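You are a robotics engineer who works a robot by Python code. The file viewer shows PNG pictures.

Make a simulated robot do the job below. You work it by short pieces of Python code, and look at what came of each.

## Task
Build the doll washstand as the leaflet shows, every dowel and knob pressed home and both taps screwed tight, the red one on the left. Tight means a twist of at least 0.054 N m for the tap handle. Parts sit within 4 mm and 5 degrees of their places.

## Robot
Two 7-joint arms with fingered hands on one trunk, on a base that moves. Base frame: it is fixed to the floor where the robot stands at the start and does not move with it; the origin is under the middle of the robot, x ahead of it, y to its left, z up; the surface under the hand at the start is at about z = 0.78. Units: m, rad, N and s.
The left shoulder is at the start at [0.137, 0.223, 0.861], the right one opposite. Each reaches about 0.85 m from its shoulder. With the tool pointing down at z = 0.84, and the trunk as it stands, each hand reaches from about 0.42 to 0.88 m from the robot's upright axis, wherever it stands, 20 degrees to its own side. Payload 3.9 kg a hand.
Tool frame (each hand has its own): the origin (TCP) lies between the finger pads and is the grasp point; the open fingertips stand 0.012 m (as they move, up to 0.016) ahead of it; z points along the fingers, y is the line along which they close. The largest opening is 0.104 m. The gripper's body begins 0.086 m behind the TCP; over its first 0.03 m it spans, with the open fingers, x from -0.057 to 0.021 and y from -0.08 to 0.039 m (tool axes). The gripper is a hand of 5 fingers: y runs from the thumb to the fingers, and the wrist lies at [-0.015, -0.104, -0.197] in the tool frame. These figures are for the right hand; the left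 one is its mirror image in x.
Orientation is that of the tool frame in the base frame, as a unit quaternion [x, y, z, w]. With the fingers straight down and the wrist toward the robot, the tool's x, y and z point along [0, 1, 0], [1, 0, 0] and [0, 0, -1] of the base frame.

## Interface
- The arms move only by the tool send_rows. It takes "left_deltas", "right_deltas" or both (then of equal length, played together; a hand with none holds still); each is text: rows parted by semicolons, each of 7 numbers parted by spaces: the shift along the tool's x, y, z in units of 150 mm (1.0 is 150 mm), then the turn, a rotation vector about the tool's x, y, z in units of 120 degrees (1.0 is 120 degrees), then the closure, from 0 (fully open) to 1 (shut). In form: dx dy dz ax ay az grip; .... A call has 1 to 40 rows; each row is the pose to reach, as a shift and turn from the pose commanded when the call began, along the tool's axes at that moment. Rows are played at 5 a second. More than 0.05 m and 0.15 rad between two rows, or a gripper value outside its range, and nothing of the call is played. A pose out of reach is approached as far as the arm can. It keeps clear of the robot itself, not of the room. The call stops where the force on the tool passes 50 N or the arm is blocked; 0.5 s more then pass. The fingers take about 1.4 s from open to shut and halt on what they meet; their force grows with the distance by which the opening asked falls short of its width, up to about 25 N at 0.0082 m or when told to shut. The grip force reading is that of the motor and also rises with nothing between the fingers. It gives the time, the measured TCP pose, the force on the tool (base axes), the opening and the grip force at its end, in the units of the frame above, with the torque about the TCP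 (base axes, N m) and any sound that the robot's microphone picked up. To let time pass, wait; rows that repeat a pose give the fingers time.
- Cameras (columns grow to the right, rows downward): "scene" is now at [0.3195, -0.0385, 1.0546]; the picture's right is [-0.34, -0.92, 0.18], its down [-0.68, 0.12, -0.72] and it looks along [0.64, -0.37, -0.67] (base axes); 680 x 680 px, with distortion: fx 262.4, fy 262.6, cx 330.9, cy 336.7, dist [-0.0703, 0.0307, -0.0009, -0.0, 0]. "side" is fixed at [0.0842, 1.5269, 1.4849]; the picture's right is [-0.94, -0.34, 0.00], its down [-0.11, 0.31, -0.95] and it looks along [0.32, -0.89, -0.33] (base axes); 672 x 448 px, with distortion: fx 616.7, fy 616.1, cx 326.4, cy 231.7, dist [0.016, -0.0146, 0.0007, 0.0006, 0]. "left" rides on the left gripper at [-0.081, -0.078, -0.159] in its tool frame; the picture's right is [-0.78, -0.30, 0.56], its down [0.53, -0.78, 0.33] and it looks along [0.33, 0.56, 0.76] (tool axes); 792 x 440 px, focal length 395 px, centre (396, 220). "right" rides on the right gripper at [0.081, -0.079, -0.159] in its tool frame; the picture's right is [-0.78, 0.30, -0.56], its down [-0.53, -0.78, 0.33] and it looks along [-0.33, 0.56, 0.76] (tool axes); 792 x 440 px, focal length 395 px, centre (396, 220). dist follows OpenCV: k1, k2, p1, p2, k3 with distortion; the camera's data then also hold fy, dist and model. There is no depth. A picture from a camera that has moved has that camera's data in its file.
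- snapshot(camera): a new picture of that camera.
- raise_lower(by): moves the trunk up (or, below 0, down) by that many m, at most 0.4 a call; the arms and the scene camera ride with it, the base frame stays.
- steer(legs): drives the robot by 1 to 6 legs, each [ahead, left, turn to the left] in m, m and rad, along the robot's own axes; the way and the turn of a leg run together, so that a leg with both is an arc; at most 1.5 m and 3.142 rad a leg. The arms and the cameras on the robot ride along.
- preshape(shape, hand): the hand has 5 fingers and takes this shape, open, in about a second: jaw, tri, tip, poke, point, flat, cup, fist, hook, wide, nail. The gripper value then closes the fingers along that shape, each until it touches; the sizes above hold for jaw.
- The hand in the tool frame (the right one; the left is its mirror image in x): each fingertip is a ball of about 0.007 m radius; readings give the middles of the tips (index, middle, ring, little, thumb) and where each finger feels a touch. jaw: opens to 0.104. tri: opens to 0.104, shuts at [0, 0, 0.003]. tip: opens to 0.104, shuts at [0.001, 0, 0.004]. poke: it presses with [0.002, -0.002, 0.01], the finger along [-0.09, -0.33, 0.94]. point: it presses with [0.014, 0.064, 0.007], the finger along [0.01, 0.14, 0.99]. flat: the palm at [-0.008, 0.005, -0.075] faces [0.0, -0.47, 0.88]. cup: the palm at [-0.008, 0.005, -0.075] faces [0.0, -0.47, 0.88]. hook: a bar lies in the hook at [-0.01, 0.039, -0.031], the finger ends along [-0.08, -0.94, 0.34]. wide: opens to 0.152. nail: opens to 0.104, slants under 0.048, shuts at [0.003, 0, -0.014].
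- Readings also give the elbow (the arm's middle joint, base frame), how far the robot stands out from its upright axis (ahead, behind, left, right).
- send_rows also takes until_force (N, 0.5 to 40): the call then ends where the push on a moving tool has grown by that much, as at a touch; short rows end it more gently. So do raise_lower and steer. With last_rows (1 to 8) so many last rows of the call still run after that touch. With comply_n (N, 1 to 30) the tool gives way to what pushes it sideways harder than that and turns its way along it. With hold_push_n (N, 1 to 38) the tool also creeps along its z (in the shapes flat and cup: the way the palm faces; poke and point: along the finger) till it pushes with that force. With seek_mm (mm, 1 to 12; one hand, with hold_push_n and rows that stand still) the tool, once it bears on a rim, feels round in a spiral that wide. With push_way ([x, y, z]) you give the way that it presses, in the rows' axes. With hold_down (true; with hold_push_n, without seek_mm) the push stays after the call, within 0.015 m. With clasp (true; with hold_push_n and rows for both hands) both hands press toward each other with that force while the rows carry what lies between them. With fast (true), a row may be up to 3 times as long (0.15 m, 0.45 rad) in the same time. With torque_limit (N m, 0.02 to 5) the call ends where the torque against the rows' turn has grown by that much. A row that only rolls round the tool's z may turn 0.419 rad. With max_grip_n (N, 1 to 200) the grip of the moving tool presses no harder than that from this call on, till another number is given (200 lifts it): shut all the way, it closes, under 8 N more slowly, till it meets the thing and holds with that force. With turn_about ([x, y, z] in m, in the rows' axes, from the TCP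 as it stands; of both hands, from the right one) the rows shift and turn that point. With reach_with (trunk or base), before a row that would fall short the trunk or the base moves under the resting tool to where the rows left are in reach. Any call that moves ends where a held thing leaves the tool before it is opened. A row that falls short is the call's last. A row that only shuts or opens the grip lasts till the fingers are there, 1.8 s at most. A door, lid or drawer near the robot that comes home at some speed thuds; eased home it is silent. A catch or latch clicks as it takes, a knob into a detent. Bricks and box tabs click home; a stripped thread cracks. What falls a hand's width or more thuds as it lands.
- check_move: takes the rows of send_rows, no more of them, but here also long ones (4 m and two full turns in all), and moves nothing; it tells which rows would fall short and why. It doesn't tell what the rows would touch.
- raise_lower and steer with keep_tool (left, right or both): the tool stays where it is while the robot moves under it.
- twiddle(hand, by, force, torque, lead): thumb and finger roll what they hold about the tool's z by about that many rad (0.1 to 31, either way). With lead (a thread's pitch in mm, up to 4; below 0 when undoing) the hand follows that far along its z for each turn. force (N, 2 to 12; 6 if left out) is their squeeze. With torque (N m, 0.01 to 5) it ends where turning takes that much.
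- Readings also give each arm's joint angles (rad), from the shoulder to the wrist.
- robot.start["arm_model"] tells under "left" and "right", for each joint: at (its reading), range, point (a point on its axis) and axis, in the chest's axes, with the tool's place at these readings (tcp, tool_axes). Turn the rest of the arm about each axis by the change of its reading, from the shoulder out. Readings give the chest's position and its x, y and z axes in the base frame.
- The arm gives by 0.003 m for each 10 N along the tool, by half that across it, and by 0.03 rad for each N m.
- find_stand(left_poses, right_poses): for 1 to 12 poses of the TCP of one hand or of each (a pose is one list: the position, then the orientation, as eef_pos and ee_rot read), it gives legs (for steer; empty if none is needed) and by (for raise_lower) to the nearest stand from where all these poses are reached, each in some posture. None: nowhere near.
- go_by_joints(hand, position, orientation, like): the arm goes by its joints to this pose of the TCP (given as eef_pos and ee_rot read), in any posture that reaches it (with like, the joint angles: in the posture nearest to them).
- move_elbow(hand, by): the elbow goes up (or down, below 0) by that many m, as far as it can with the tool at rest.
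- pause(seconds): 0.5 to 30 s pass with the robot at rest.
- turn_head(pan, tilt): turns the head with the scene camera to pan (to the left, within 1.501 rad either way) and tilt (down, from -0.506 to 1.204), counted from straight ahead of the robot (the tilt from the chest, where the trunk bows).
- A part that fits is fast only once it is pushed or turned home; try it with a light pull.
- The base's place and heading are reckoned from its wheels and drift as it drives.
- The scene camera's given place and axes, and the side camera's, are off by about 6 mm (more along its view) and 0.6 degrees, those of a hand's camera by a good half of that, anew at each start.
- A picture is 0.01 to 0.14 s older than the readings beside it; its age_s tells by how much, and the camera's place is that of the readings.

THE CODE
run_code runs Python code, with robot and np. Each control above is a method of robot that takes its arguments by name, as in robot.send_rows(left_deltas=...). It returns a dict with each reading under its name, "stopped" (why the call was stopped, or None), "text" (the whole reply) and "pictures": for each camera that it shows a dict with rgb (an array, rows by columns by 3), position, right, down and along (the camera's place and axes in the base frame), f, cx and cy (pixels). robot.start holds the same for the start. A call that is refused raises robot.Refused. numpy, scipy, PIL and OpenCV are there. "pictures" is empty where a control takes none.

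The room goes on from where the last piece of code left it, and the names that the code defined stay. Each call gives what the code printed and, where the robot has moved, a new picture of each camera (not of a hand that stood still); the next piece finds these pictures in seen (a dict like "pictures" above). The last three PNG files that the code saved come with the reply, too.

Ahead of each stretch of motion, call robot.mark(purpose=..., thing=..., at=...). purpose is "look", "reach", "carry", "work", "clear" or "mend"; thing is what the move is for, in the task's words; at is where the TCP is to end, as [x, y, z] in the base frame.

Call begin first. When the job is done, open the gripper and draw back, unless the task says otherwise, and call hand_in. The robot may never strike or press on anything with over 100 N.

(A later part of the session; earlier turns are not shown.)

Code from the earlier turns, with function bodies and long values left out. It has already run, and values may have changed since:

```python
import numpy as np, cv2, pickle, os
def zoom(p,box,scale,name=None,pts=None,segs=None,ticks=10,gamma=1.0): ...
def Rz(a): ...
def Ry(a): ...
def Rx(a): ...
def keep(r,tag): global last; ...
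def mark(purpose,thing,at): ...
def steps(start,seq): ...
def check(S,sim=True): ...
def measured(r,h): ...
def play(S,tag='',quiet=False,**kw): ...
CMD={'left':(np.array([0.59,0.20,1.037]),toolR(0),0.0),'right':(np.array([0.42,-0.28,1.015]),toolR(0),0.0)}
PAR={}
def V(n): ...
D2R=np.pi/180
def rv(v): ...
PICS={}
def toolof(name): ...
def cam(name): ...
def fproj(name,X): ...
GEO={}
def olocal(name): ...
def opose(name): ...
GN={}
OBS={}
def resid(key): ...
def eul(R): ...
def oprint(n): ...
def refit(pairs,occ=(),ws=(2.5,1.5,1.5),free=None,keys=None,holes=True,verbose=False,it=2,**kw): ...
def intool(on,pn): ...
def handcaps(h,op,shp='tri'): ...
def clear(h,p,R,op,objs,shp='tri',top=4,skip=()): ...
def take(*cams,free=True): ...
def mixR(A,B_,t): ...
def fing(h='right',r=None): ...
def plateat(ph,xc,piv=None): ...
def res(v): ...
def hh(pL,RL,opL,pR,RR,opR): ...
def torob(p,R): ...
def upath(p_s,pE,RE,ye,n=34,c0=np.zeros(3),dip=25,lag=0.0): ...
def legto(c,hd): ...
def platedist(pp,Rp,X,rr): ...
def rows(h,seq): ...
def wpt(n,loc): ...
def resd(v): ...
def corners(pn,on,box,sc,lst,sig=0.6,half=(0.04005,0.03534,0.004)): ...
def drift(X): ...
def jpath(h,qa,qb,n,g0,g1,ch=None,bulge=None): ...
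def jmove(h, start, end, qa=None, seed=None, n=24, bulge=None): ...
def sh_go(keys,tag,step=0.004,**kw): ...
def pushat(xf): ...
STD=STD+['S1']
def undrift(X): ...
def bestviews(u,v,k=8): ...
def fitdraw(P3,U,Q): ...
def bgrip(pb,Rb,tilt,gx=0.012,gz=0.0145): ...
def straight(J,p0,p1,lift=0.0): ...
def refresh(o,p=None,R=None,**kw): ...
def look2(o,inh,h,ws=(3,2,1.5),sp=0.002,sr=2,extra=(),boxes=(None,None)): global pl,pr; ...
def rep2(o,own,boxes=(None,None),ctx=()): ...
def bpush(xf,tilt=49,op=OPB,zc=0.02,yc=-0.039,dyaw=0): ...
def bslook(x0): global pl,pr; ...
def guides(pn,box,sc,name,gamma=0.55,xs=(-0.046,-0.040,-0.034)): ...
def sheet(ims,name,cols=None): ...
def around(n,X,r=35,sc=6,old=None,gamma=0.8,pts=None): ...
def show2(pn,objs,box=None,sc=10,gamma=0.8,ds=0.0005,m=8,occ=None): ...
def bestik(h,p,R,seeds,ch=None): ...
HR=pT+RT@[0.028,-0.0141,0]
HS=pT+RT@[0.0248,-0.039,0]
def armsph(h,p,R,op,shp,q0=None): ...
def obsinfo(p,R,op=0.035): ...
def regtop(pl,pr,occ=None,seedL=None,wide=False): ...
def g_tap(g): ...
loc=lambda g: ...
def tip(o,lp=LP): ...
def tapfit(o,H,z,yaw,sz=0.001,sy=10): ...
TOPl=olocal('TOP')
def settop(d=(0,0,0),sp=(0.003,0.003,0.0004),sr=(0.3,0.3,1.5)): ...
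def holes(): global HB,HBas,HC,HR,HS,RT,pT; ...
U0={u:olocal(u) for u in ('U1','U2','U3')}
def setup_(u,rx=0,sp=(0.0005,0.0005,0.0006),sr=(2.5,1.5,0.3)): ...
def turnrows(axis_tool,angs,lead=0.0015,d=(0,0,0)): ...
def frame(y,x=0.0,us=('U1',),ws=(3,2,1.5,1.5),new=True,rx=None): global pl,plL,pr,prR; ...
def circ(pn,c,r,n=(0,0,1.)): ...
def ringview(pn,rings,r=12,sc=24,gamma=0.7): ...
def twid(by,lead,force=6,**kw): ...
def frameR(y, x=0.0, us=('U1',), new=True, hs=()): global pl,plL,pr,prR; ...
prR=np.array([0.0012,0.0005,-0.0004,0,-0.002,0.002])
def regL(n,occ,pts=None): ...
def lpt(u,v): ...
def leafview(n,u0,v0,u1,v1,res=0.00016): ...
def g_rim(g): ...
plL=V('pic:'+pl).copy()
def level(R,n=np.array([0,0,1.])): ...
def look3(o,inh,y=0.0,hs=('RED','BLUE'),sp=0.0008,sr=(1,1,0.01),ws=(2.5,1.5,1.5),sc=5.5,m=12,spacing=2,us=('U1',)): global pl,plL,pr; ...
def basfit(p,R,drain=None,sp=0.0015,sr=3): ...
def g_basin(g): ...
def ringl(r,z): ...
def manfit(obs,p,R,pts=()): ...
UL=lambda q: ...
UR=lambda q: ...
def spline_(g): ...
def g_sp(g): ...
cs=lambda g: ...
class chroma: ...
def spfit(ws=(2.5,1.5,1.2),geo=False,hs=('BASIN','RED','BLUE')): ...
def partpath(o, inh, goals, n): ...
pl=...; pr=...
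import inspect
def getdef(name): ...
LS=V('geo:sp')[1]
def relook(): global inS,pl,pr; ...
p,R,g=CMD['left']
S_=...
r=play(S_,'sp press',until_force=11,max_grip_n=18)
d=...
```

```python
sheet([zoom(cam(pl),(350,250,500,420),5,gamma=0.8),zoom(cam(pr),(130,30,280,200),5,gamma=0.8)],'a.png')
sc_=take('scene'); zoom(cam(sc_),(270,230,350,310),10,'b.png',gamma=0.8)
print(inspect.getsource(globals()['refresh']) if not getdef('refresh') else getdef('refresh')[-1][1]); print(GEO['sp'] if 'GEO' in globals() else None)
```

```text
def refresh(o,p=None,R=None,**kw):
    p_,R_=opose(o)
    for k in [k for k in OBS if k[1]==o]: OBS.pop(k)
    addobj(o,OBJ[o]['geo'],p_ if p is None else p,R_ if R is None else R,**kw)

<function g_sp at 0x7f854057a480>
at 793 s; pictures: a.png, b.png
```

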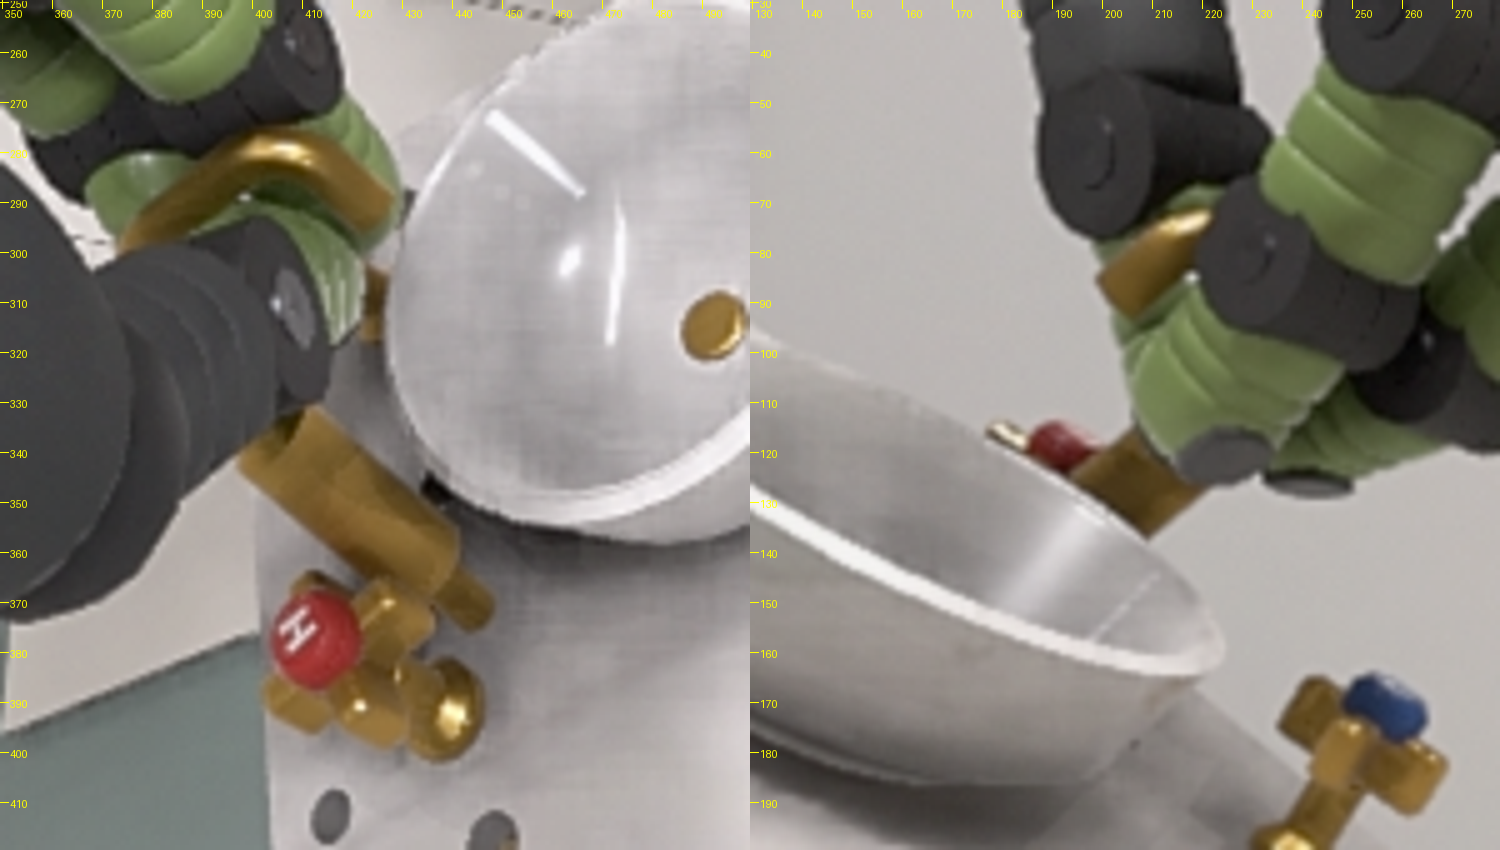

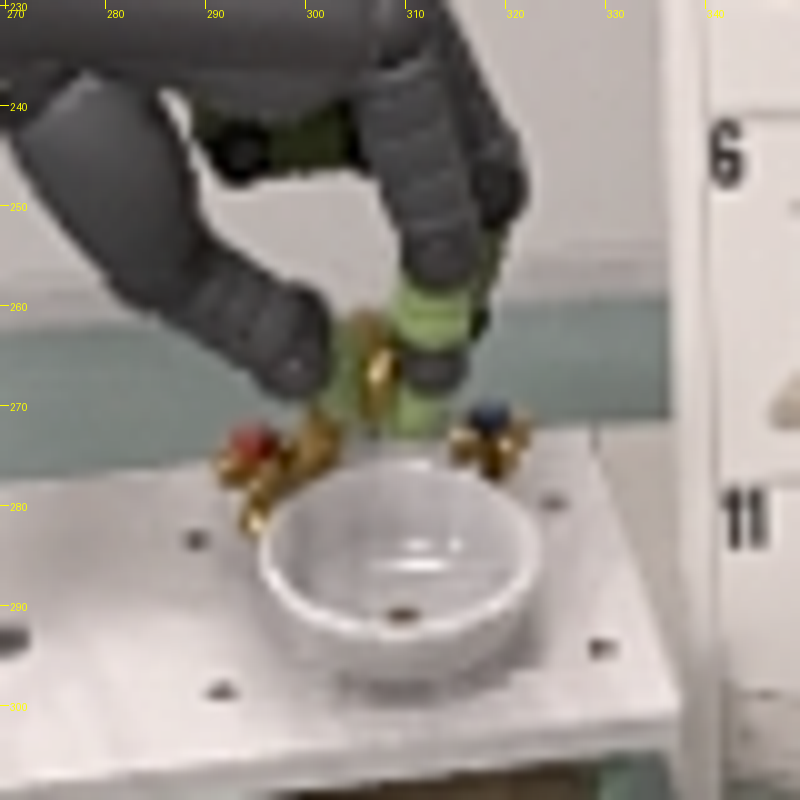

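```python
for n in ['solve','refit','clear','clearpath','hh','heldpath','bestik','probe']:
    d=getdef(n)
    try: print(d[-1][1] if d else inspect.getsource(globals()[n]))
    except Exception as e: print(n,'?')
```

```text
at 793 s; pictures: none, as the robot has not moved
```

```python
G=dict(zip(GN['sp'],V('geo:sp'))); print(G); print(spline_(G)*1000)
from scipy.optimize import least_squares
# reset marble to what it was (the last fit was disturbed by the spout outline)
def fitS(obs,p0,R0):
    def f(v):
        Rr=rv(v[3:])@R0; pp=p0+v[:3]
        return np.concatenate([(fproj(n,pp+Rr@np.array(X))-np.array(u))*w for n,X,u,w in obs])
    s=least_squares(f,np.zeros(6),x_scale=[1e-3]*3+[0.02]*3); print(np.round(s.fun,1)); return p0+s.x[:3],rv(s.x[3:])@R0
obs=[(pl,(0,0,-G['lp']),(445,372),1),(pl,(0,0,0),(434.5,362),1),(pl,(0,0,G['hb']),(405,338),1),(pl,(-G['L'],0,G['zn']),(426,292),1),(pr,(-G['L'],0,G['zn']),(202,89),1),(pr,(0,0,G['hb']),(215,120),0.2)]
pS,RS=fitS(obs,np.array([0.638,-0.022,0.928]),Rx(20))
refresh('S',pS,RS,sp=0.002,sr=(4,4,4)); oprint('S')
with chroma([pl,pr],mode='brass'):
    refit([(n,'S') for n in (pl,pr)],occ=['TOP','BASIN','RED','BLUE'],ws=(2.5,1.5,1.2),free=['obj:S'],spacing=1.5,thr=12,verbose=True)
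oprint('S'); print(tip('S',LS)*1000,HS*1000,HR*1000); i_=intool('S',pl); print(i_[0]*1000,eul(np.diag([1.,-1,-1])@i_[1]))
sheet([show2(n,['S'],m=18,sc=6.5,occ=['S','BASIN','TOP']) for n in (pl,pr)],'a.png')
```

```text
{'rp': np.float64(0.0023581566642304993), 'lp': np.float64(0.008382484158881362), 'rb': np.float64(0.004862268669481037), 'hb': np.float64(0.023365370163881374), 'r': np.float64(0.0025038243630747916), 'H': np.float64(0.04680372189250047), 'L': np.float64(0.026425110307638815), 'zn': np.float64(0.034895812393297546), 'b': np.float64(0.009100174565857039)}
[[  0.       0.      23.3654]
 [  0.       0.      37.7035]
 [ -1.2192   0.      42.2536]
 [ -4.5501   0.      45.5845]
 [ -9.1002   0.      46.8037]
 [-17.3249   0.      46.8037]
 [-21.875    0.      45.5845]
 [-25.2059   0.      42.2536]
 [-26.4251   0.      37.7035]
 [-26.4251   0.      34.8958]]
[ 0.9 -0.7  0.4  0.7 -2.2 -0.2  0.1 -0.1 -0.7  0.6  0.1 -0.9]
S [633.6 -24.2 923.5] rpy [11.87  1.82 12.62] sd [0.34 0.34 0.44] [0.83 0.72 0.84]
('L319', 'S', 'e') 77 med 0.51 px, >1px: 4
('R320', 'S', 'e') 45 med 0.32 px, >1px: 0
S [633.8 -24.1 923.4] rpy [14.31  3.13  8.89] sd [0.08 0.1  0.06] [0.35 0.24 0.55]
[633.0032 -22.1478 915.3149] [637.385  -39.272  913.8869] [639.3056 -14.2409 913.8068]
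[  7.9878 -25.934   28.5586] [34.87  4.27  4.8 ]
at 793 s; pictures: a.png
```

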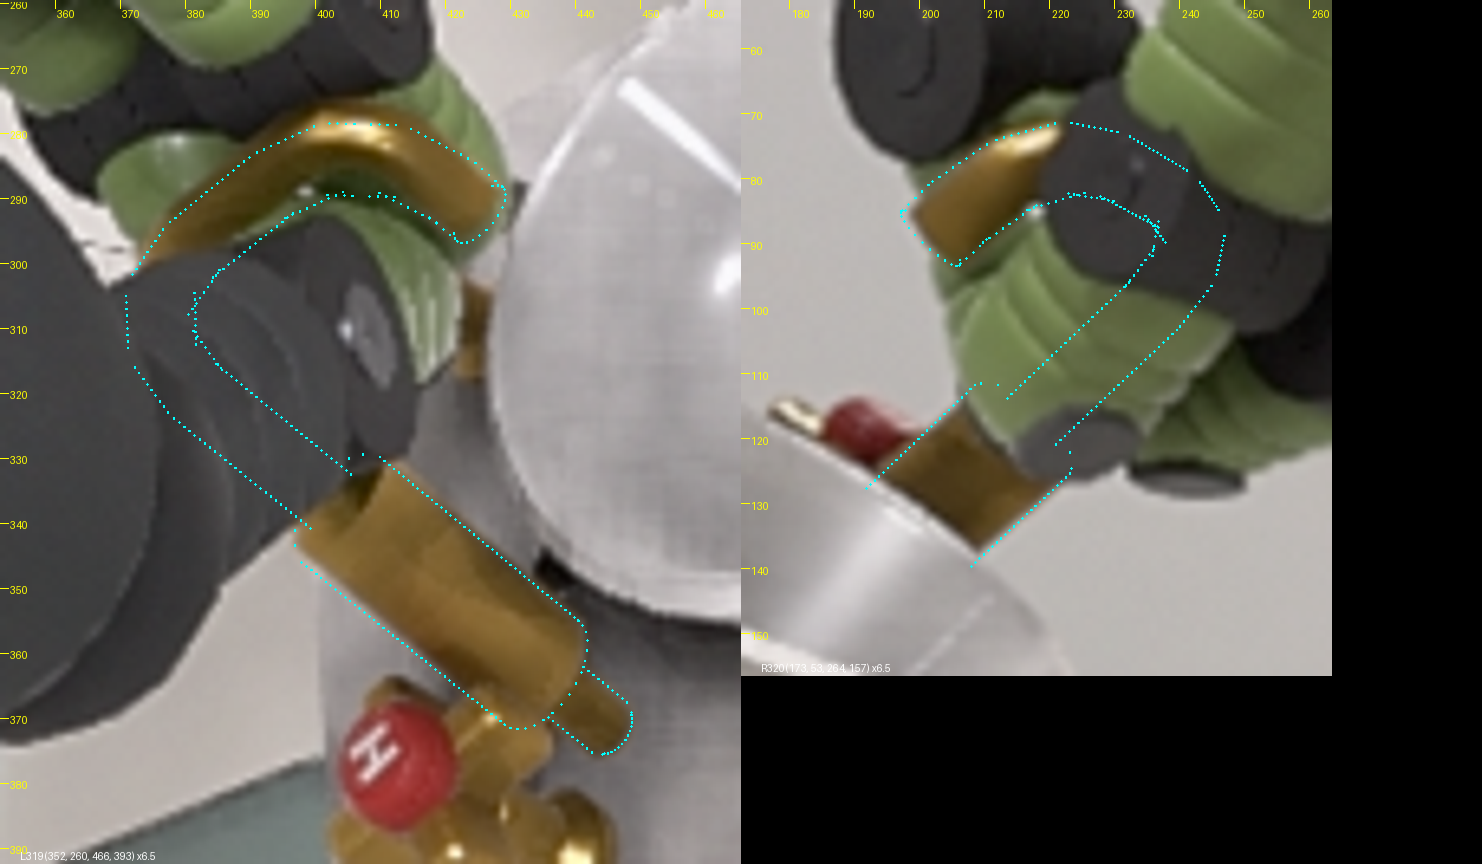

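```python
p,R,g=CMD['left']; pm,Rm=measured(last,'left'); print(p,pm,g)
P_,r_,nm=handcaps('left',0.0,'tri'); tp,tR=toolof(pl); X=P_@tR.T+tp
for n in sorted(set(nm)):
    k=nm==n
    if X[k][:,2].min()<0.985: print(n,np.round(X[k][0]*1000,1),np.round(X[k][-1]*1000,1),np.round(r_[k][[0,-1]]*1000,1))
goal=p+[0.004,-0.002,0.006]
mark('mend','spout',goal)
S_={'left':[(p+(goal-p)*t,R,g) for t in (0.12,0.3,0.5,0.7,0.88,1)]}
r=play(S_,'sp hang'); fing('left')
pl,pr=take('left','right'); PAR['pic:'+pl]['v'][:]=plL; PAR['pic:'+pr]['v'][:]=prR
sheet([zoom(cam(pl),(350,250,500,420),5,gamma=0.8),zoom(cam(pr),(150,30,300,200),5,gamma=0.8)],'a.png')
```

```text
[ 0.6235 -0.0393  0.9581] [ 0.6236 -0.0418  0.9585] 1.0
i1 [619.1 -48.1 957.2] [619.1 -55.  974.7] [7.2 7.2]
i2 [619.1 -55.  974.7] [ 618.9  -58.  1001.4] [8. 8.]
m1 [636.  -46.3 958. ] [636.  -53.3 975.5] [7.2 7.2]
m2 [636.  -53.3 975.5] [ 635.8  -56.3 1002.2] [8. 8.]
thumb [625.3 -33.4 953.4] [622.4 -11.6 967.6] [8.2 8.2]
thumb2 [622.4 -11.6 967.6] [619.3   9.8 988.4] [10.5 10.5]
t=794.2 stopped=None
  left [ 0.6273 -0.0436  0.9638] yaw -85.02 z [ 0.0774 -0.3415 -0.9367] F [ 1.4  0.1 -0.7] M [ 0.01  0.04 -0.03] open 0.0002 gf 17.6 
     q [1.484, 0.222, -0.876, 1.096, 1.696, -1.232, -0.791] elb [0.387 0.285 0.999]
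  | left joints allow a turn about the tool's z of: [0.524, -3.142]
  meas-cmd left [-0.2 -2.3 -0.3] [0. 0. 0.]
   i [619.4 -48.5 961.8] tool [-8.5  3.2  2.9] touch-mid W None
   m [637.4 -47.  963.7] tool [9.7 4.  2. ] touch-mid W None
   t [627.1 -42.7 962.1] tool [-0.2 -1.5  1.3] touch-mid W None
at 794 s; pictures: scene, left, side, a.png
```

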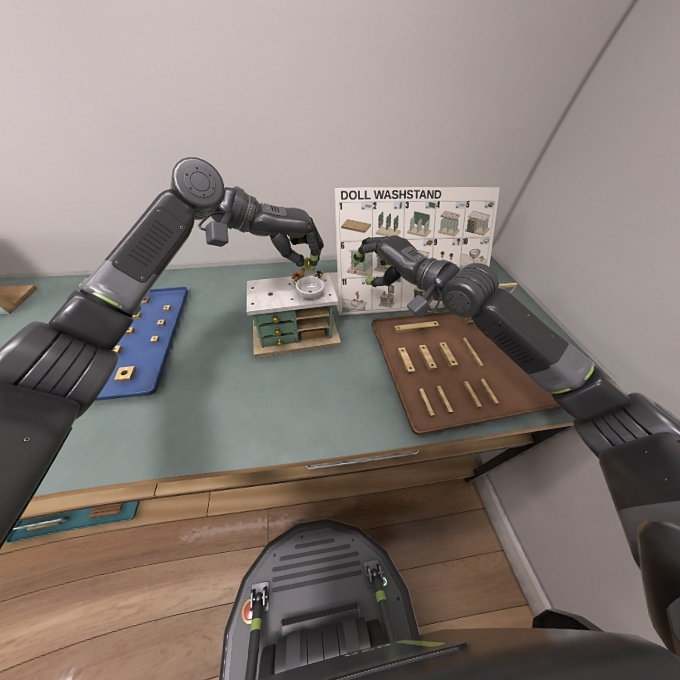

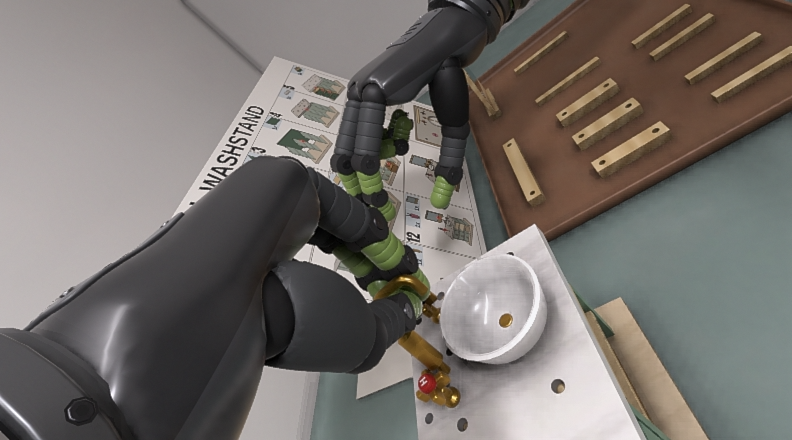

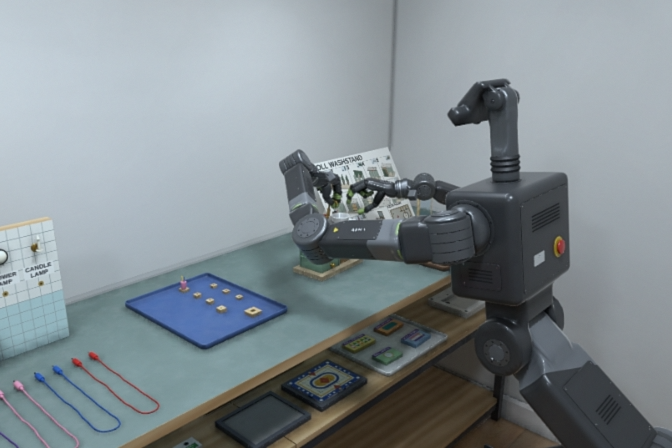

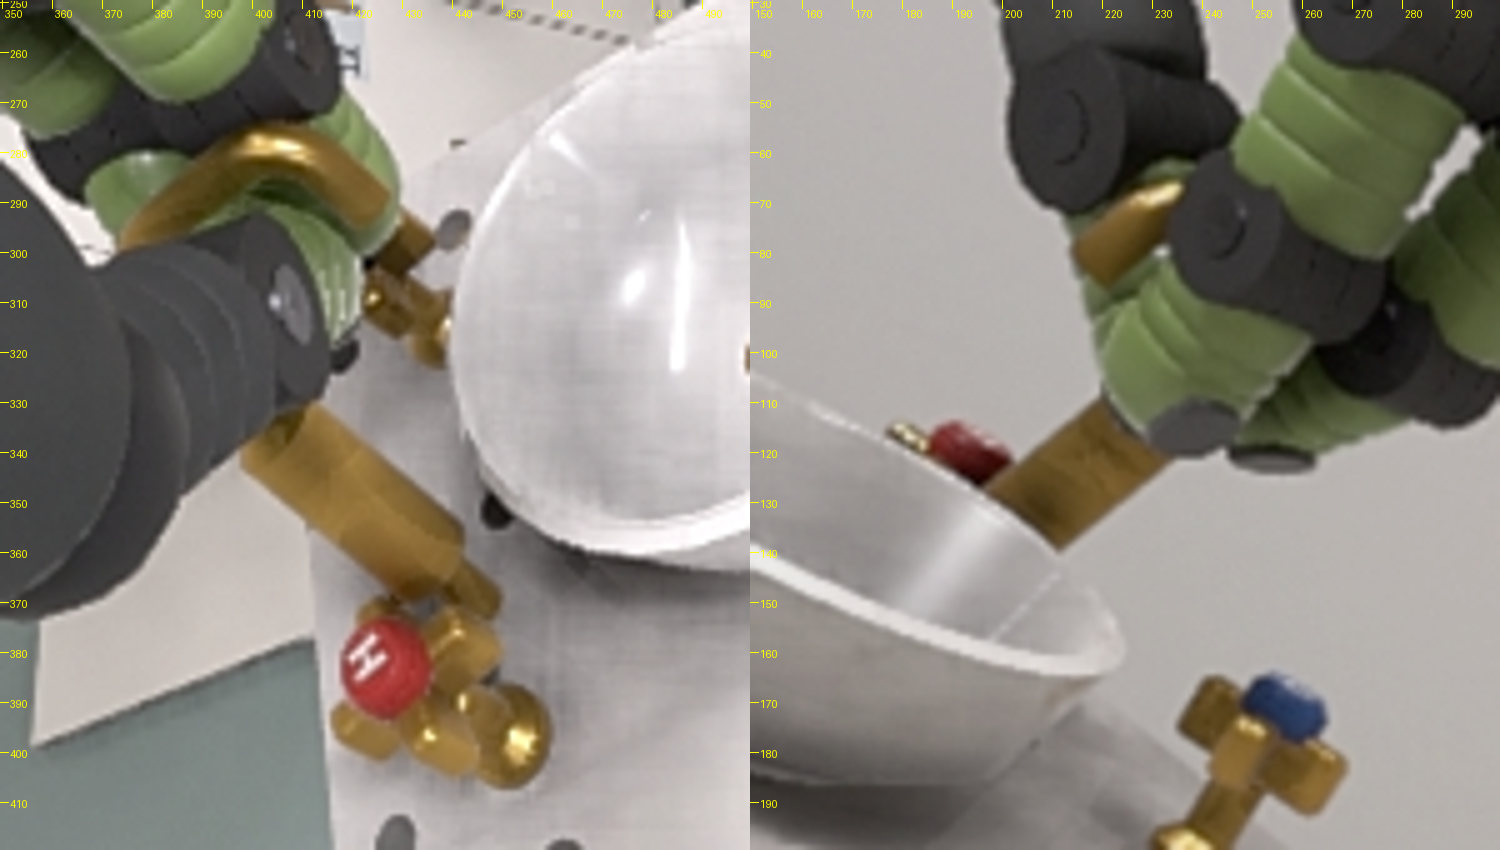

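```python
inS=i_
def relook2(new=True):
    global pl,pr,inS
    if new: pl,pr=take('left','right')
    PAR['pic:'+pl]['v'][:]=plL
    tp,tR=toolof(pl); refresh('S',tp+tR@inS[0],tR@inS[1],sp=0.0012,sr=(2,2,2))
    frameR(0.0003,0,new=False,hs=['BASIN','RED','BLUE','S'])
    tp,tR=toolof(pl); refresh('S',tp+tR@inS[0],tR@inS[1],sp=0.0012,sr=(2,2,2))
    inS=spfit()
relook2(False)
print(opose('BASIN')[0]*1000, HS*1000)
```

```text
TOP [ -1.08   0.63 120.24] [-0.19  0.06  0.3 ]
U1 [  0.39 -78.12   0.06] [-0.6   0.17  0.16]
[array([ 1.16,  1.02,  1.55, -0.01,  0.2 , -0.52]), array([ 1.45,  0.05,  0.06, -0.11, -0.25,  0.38])] [('L322', 'e', 192, 0.73), ('L322', 'h', 6, 1.62), ('R323', 'e', 227, 0.37), ('R323', 'h', 6, 0.79)]
('L322', 'S', 'e') 88 med 0.48 px, >1px: 8
('R323', 'S', 'e') 53 med 0.38 px, >1px: 2
S [636.3 -26.1 929.3] rpy [16.01  4.84  7.2 ] sd [0.07 0.08 0.06] [0.35 0.25 0.58]
in tool [  7.2818 -25.8856  29.1435] [36.55  6.15  4.19] hole-tip [  2.2684 -15.2441  -7.4236]
[599.9939 -41.4208 913.8489] [637.5888 -39.1529 913.8581]
at 794 s; pictures: a.png
```

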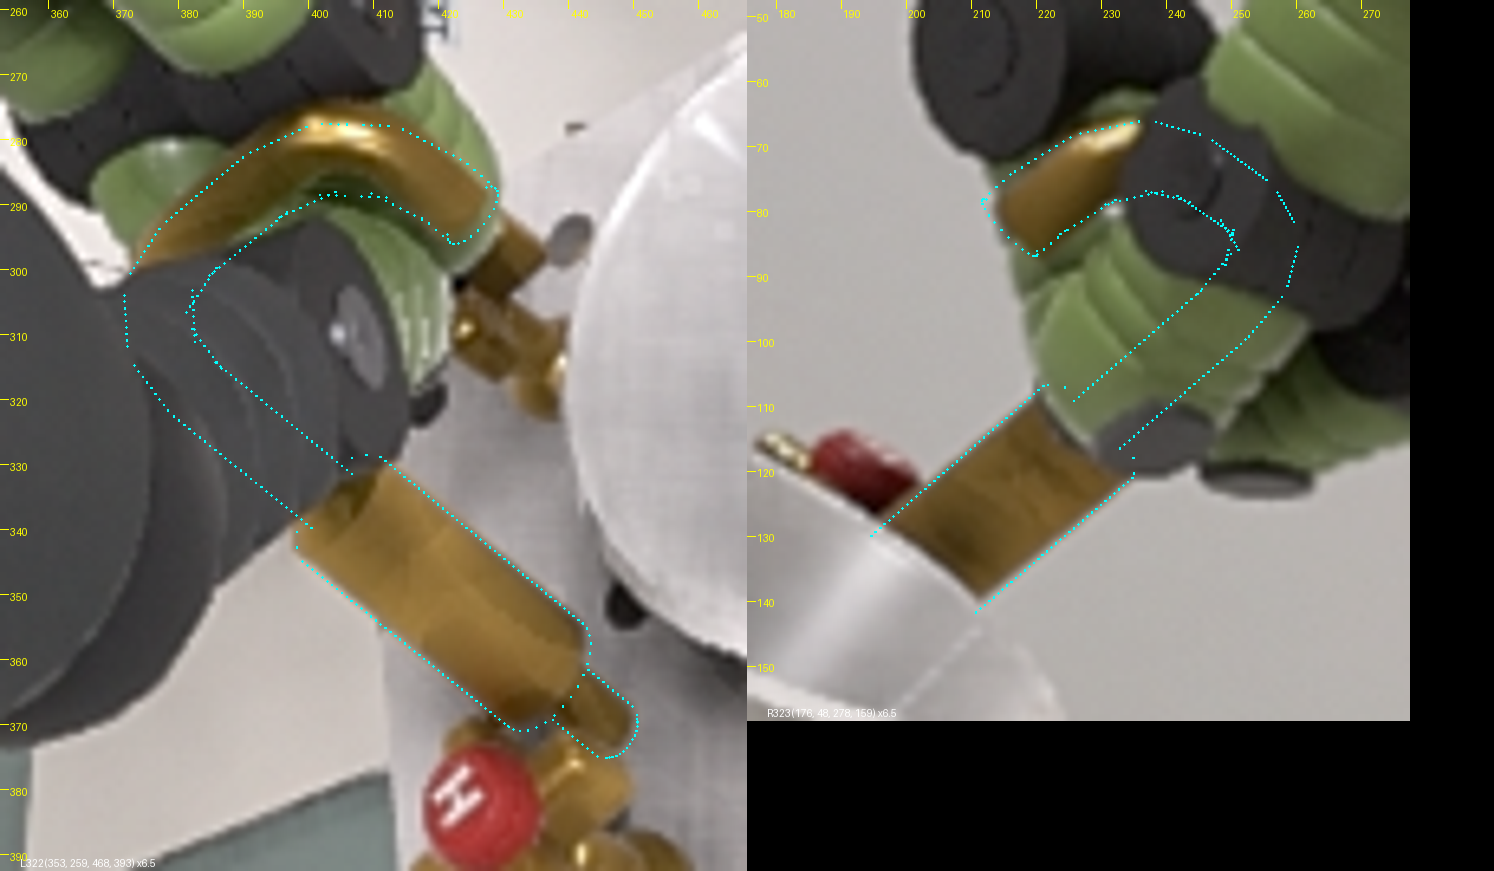

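```python
A=PICS['R318']['rgb'].astype(float); B2=PICS[pr]['rgb'].astype(float)
print(np.round((PICS['R318']['position']-PICS[pr]['position'])*1000,2))
D=np.clip(128+2.5*(B2-A*B2.mean()/A.mean()),0,255).astype(np.uint8)
sheet([zoom(D,(0,60,460,440),1.7,ticks=50),zoom(PICS[pr]['rgb'],(0,60,460,440),1.7,ticks=50)],'a.png')
show2(pl,['TOP','board'],box=(390,210,720,440),sc=4,occ=STD+['BASIN']).save('b.png')
show2(pr,['TOP','board'],box=(0,80,400,440),sc=3,occ=STD+['BASIN'],ds=0.001).save('c.png')
```

```text
[-0.04  0.09  0.  ]
at 794 s; pictures: a.png, b.png, c.png
```

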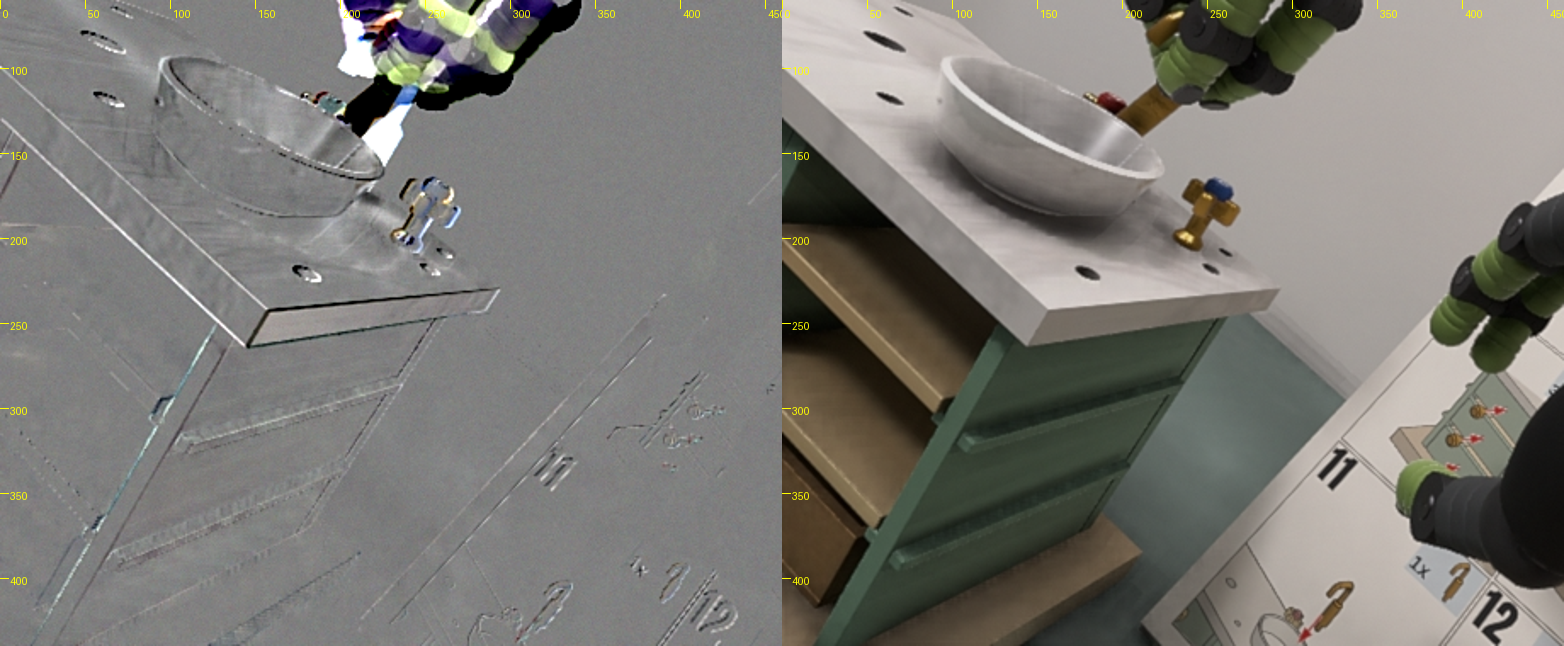

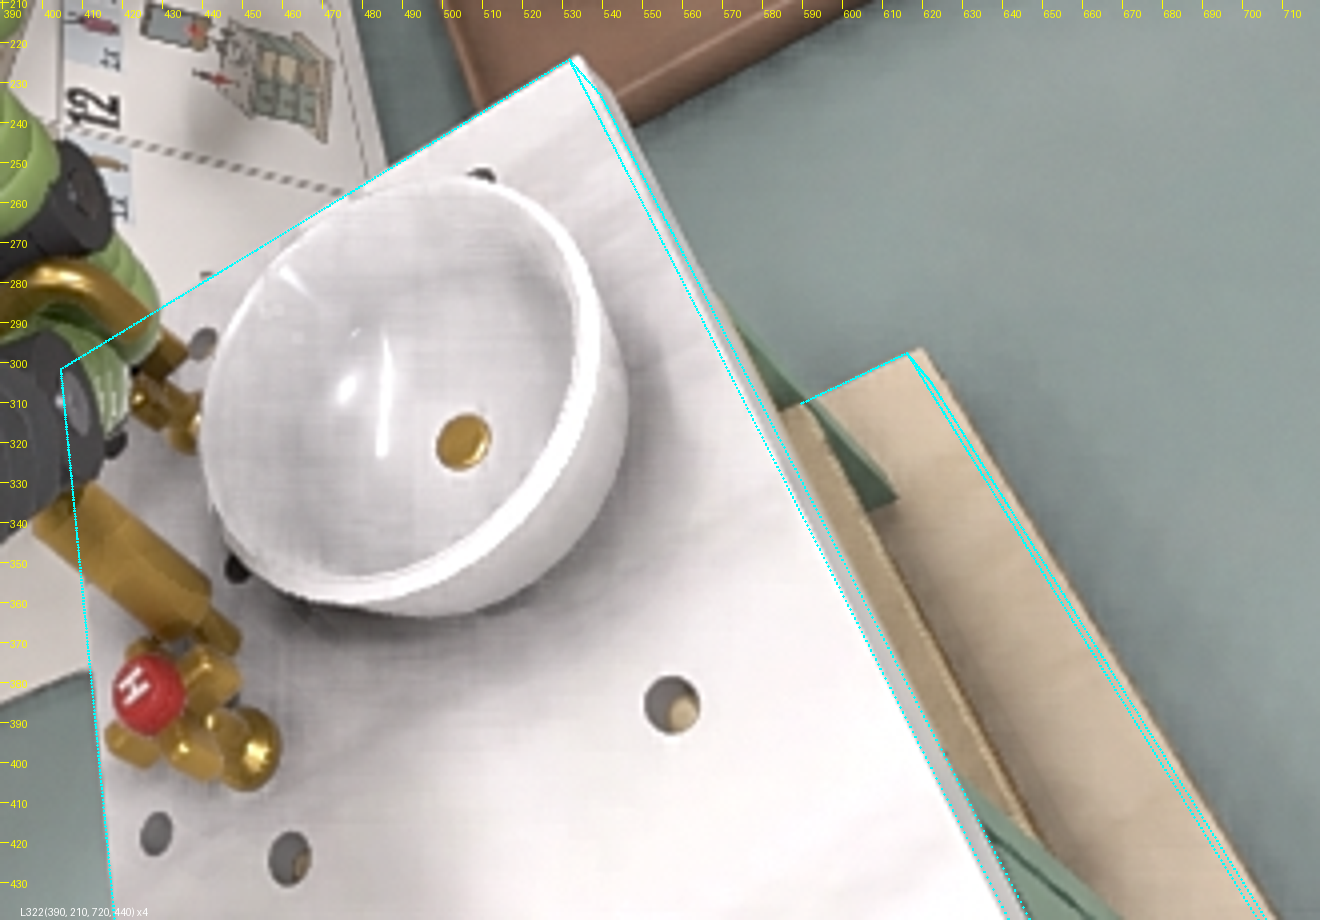

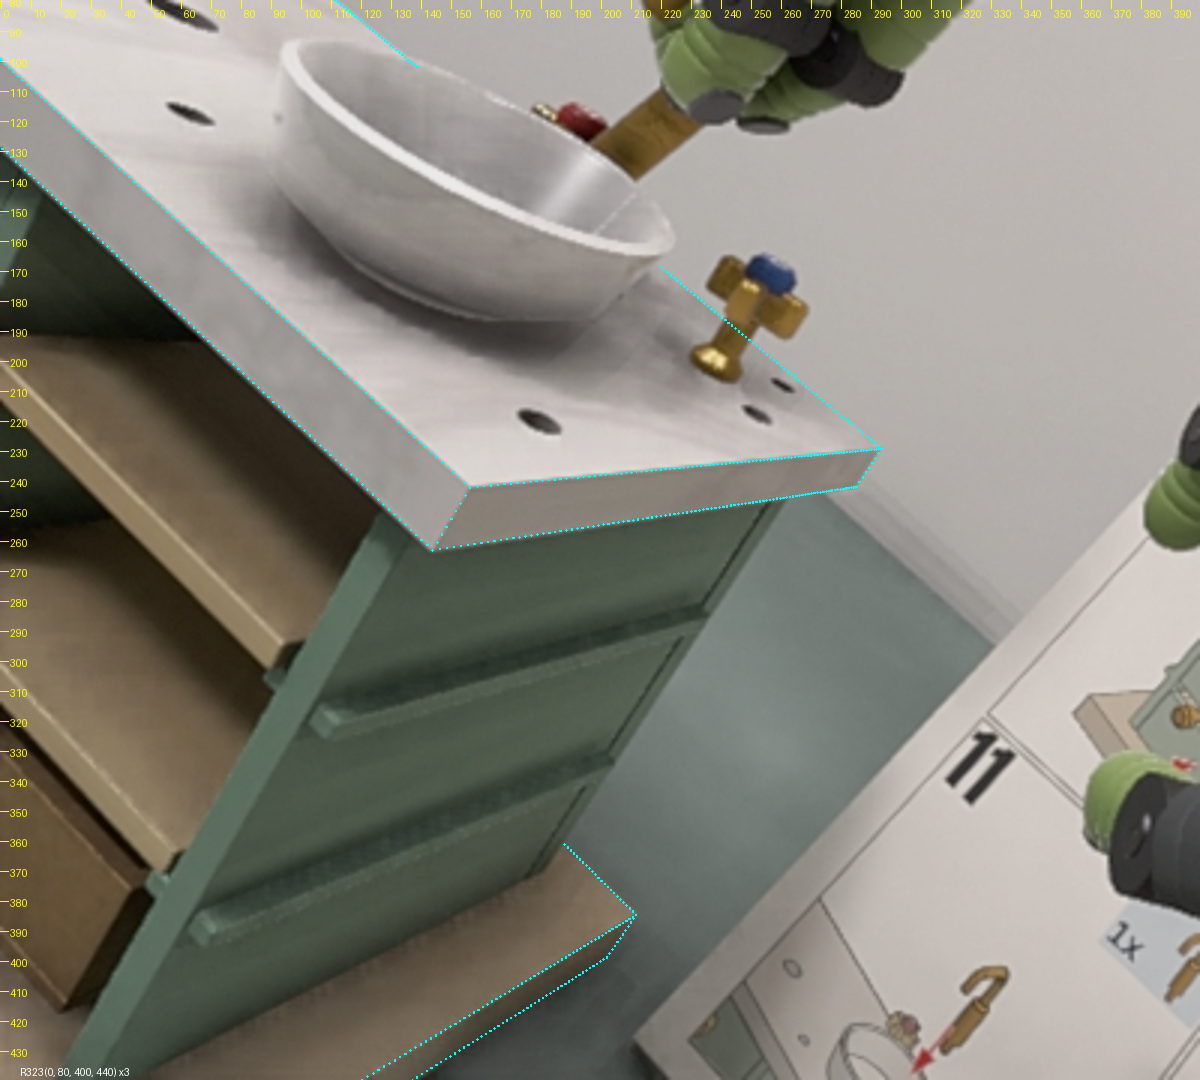

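```python
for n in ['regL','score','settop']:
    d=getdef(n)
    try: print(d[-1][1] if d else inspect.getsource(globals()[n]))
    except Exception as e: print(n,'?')
prR=V('pic:R318').copy(); plL=V('pic:L317').copy(); print(prR,plL, TOPl)
```

```text
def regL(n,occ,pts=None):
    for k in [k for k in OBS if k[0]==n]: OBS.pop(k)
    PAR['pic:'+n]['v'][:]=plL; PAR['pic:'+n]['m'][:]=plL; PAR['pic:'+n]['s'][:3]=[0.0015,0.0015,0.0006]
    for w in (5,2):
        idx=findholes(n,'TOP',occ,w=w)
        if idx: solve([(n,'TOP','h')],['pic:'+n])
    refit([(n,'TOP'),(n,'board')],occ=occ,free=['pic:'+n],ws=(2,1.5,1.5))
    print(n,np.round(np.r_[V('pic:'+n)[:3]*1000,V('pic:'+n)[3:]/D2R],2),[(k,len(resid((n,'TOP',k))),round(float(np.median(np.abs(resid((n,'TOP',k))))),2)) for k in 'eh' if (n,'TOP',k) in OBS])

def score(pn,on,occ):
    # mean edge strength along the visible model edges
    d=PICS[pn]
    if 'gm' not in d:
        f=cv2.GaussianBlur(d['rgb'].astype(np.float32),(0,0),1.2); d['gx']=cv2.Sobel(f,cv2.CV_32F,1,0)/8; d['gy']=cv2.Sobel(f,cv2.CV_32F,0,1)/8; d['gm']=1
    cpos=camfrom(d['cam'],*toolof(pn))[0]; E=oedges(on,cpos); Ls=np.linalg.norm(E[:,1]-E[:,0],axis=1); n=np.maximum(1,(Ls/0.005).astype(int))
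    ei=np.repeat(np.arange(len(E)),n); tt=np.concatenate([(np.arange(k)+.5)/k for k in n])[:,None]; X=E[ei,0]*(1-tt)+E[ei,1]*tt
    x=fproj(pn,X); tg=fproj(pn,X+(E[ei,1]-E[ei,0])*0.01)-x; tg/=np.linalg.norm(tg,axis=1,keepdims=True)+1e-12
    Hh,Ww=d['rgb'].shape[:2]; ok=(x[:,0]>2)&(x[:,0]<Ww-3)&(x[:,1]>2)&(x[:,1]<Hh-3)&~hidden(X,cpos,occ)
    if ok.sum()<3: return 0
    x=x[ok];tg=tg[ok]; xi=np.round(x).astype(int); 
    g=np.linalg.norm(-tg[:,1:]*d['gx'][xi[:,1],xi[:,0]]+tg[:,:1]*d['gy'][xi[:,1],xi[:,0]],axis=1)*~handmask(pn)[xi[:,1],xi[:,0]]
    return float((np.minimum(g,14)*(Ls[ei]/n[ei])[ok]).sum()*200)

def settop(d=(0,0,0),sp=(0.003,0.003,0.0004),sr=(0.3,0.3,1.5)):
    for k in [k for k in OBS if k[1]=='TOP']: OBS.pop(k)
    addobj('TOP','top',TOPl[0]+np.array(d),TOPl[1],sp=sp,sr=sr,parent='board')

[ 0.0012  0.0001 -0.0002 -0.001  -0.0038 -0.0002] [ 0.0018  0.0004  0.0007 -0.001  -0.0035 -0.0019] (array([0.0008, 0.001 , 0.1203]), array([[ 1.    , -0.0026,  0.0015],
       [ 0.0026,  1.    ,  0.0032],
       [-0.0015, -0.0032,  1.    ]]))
at 794 s; pictures: none, as the robot has not moved
```

```python
TOPy=0.0005
def frame2(hs,y=None):
    # right picture: board, then marble; left picture by the marble's holes and edges
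    global plL,prR,TOPy
    PAR['pic:'+pr]['v'][:]=prR; PAR['pic:'+pr]['m'][:]=prR; PAR['pic:'+pr]['s'][:3]=0.0003; PAR['pic:'+pr]['s'][3:]=0.06*D2R
    settop(np.array([0,TOPy if y is None else y,0])-np.r_[TOPl[0][:2],0],sp=(0.0003,0.003,0.00008),sr=(0.05,0.05,0.2))
    oc=STD+list(hs)
    refit([(pr,'board'),(pr,'TOP')],occ=oc,free=['pic:'+pr,'obj:TOP'],ws=(3,2,1.5))
    TOPy=olocal('TOP')[0][1]; holes()
    for u in U0: setup_(u,-np.degrees((TOPy+0.0007)/0.112),sp=(0.0002,0.0003,0.0003),sr=(1,0.2,0.1))
    print('TOP',np.round(olocal('TOP')[0]*1000,2),eul(olocal('TOP')[1]),pr,np.round(np.r_[V('pic:'+pr)[:3]*1000,V('pic:'+pr)[3:]/D2R],2),[(k,len(resid((pr,'TOP',k))),round(float(np.median(np.abs(resid((pr,'TOP',k))))),2)) for k in 'eh' if (pr,'TOP',k) in OBS])
    regL(pl,oc); plL=V('pic:'+pl).copy()
def relook2(new=True):
    global pl,pr,inS
    if new: pl,pr=take('left','right')
    PAR['pic:'+pl]['v'][:]=plL
    tp,tR=toolof(pl); refresh('S',tp+tR@inS[0],tR@inS[1],sp=0.0012,sr=(2,2,2))
    frame2(['BASIN','RED','BLUE','S'])
    tp,tR=toolof(pl); refresh('S',tp+tR@inS[0],tR@inS[1],sp=0.0012,sr=(2,2,2))
    inS=spfit()
relook2(False)
show2(pl,['TOP','board'],box=(390,210,720,440),sc=4,occ=STD+['BASIN']).save('b.png')
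```

```text
TOP [ -0.22   0.7  120.24] [-0.17  0.09 -0.15] R323 [ 1.26  0.   -0.12 -0.07 -0.21  0.01] [('e', 225, 0.39), ('h', 6, 0.54)]
L322 [ 2.39  0.66  0.62 -0.07 -0.22 -0.06] [('e', 220, 0.2), ('h', 6, 0.55)]
('L322', 'S', 'e') 89 med 0.35 px, >1px: 7
('R323', 'S', 'e') 56 med 0.36 px, >1px: 1
S [637.3 -26.2 929.2] rpy [14.86  4.17  8.67] sd [0.07 0.08 0.06] [0.31 0.24 0.51]
in tool [  7.0116 -25.834   28.3421] [35.52  5.55  5.05] hole-tip [  1.7257 -15.0351  -7.2612]
at 794 s; pictures: a.png, b.png
```

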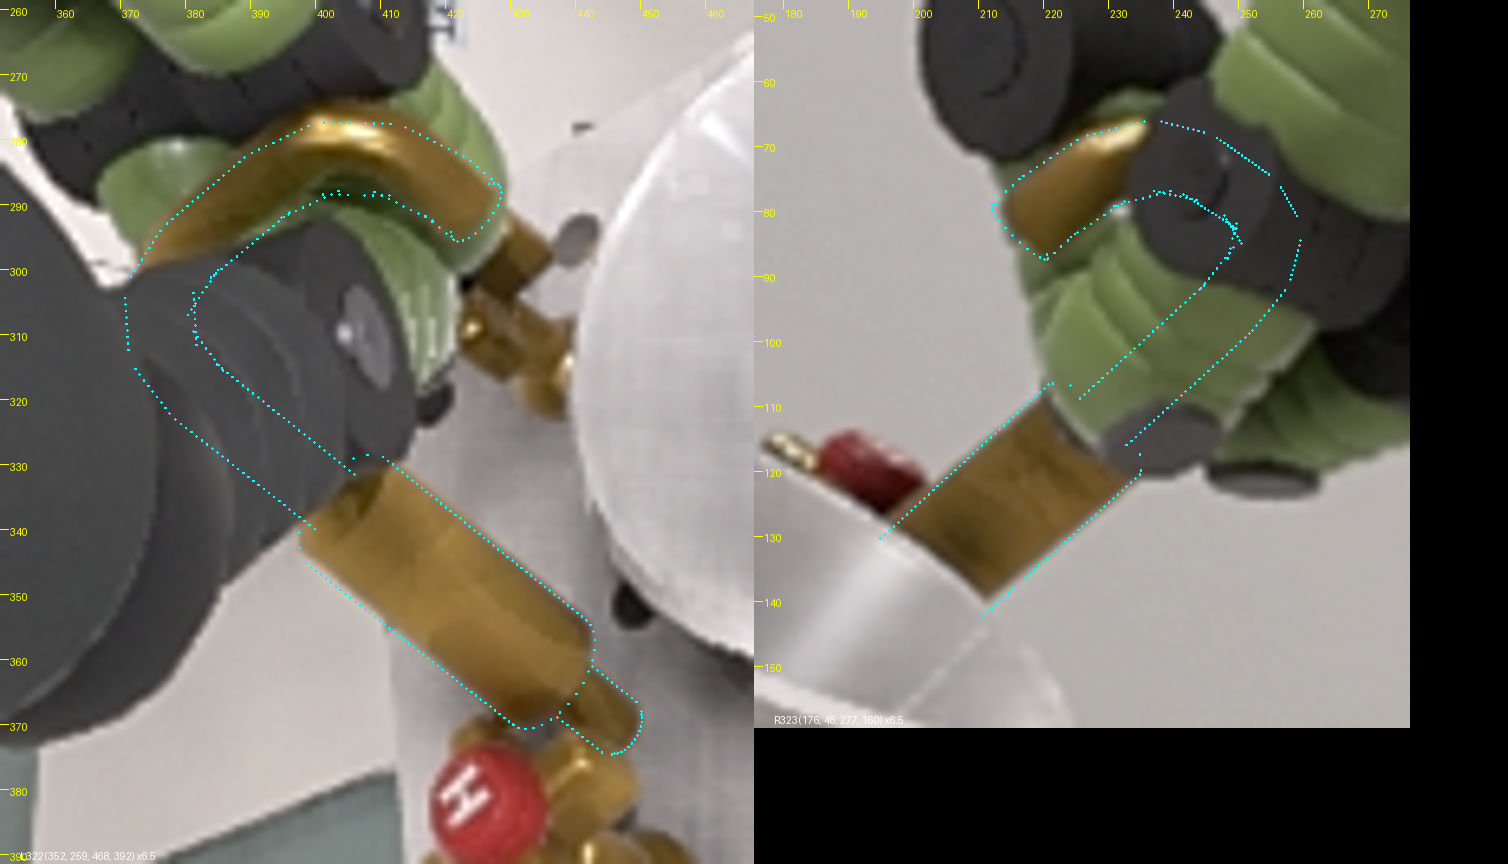

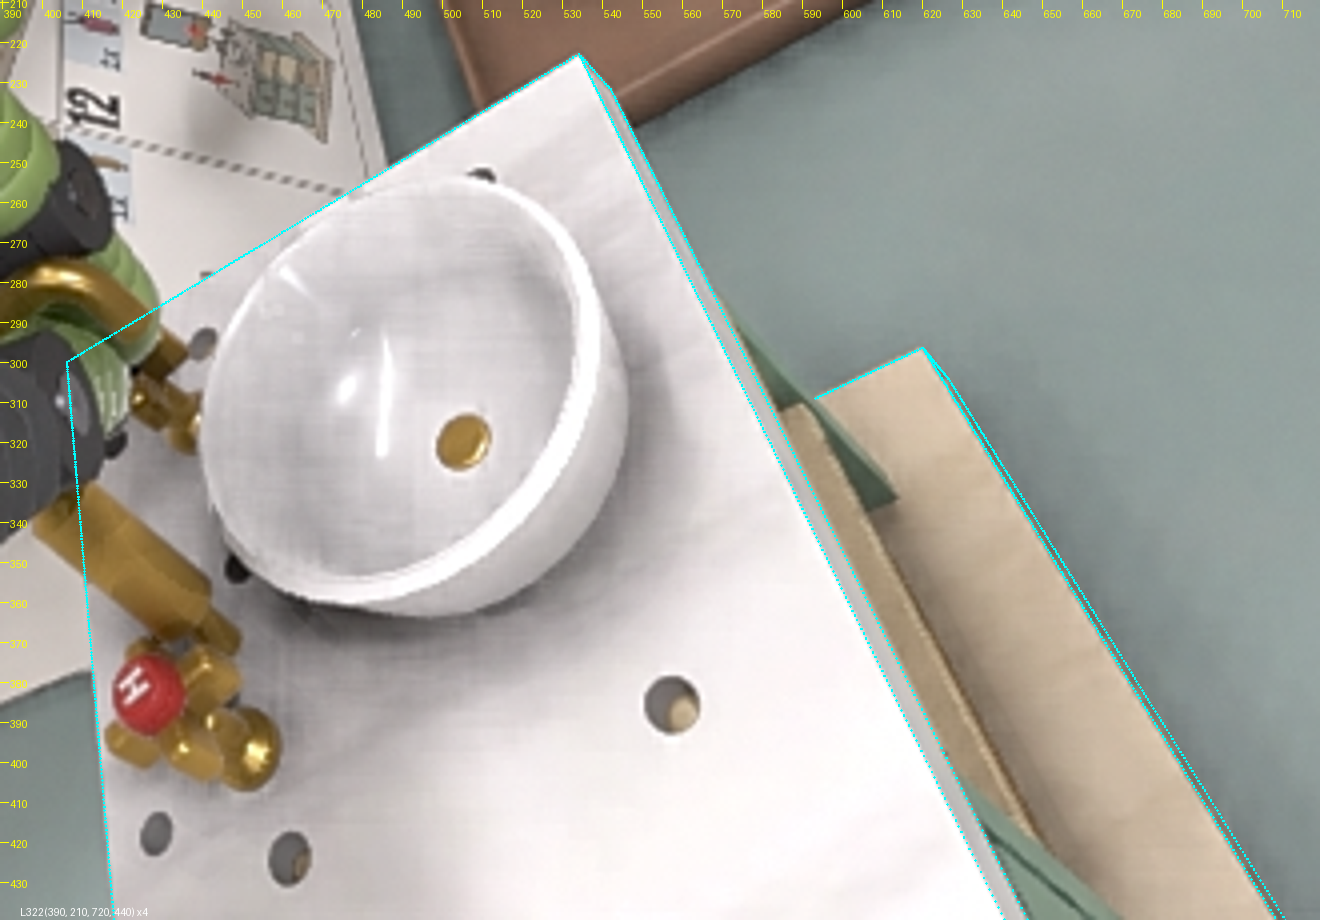

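```python
p0S,R0S=opose('S'); Rg=Rz(3.0)@Rx(0.8)@Ry(1.0)
t0=tip('S',LS); t1=HS+[0,0,0.003]
goals=[]
for t in (0.06,0.2,0.4,0.6,0.8,0.94,1):
    Rt=mixR(R0S,Rg,t); tt=t0+(t1-t0)*np.array([t,t,t*t]); goals.append((tt+Rt@[0,0,LS],Rt))
rowsL=partpath('S',inS,goals,0); S_={'left':rowsL}
print(np.round(rowsL[-1][0]*1000,1),rowsL[-1][1][:,2],steps(CMD['left'],rowsL))
tp,tR=toolof(pl); off=tp-CMD['left'][0]
print(clear('left',rowsL[-1][0]+off-[0,0,0.006],rowsL[-1][1],0.0,['RED','BLUE','BASIN','TOP']),clear('left',rowsL[-1][0]+off-[0,0,0.006],rowsL[-1][1],0.025,['RED','BLUE','BASIN','TOP']))
print(hh(rowsL[-1][0],rowsL[-1][1],0.0,*CMD['right'][:2],0.035))
print(check(S_))
```

```text
[624.7 -45.  961.9] [ 0.1083 -0.5604 -0.8211] (np.float64(0.0012552818240922133), 0.053496895557285394)
[(5.8, 'BASIN', 'thumb'), (12.9, 'RED', 'thumb2'), (15.3, 'BLUE', 'm1'), (27.5, 'TOP', 'thumb')] [(-1.0, 'BASIN', 'thumb'), (5.8, 'RED', 'thumb'), (20.3, 'BLUE', 'm1'), (20.5, 'TOP', 'thumb')]
(np.float64(83.6), 'm2', 'i2')
left 7 rows; sim err 0.0001 margin 0.62 elbow zmin 0.96 q end [ 1.35  0.23 -0.74  1.1   1.83 -1.18 -1.05] elb [0.37 0.29 0.96]
every row is in reach
True
at 794 s; pictures: scene, side
```

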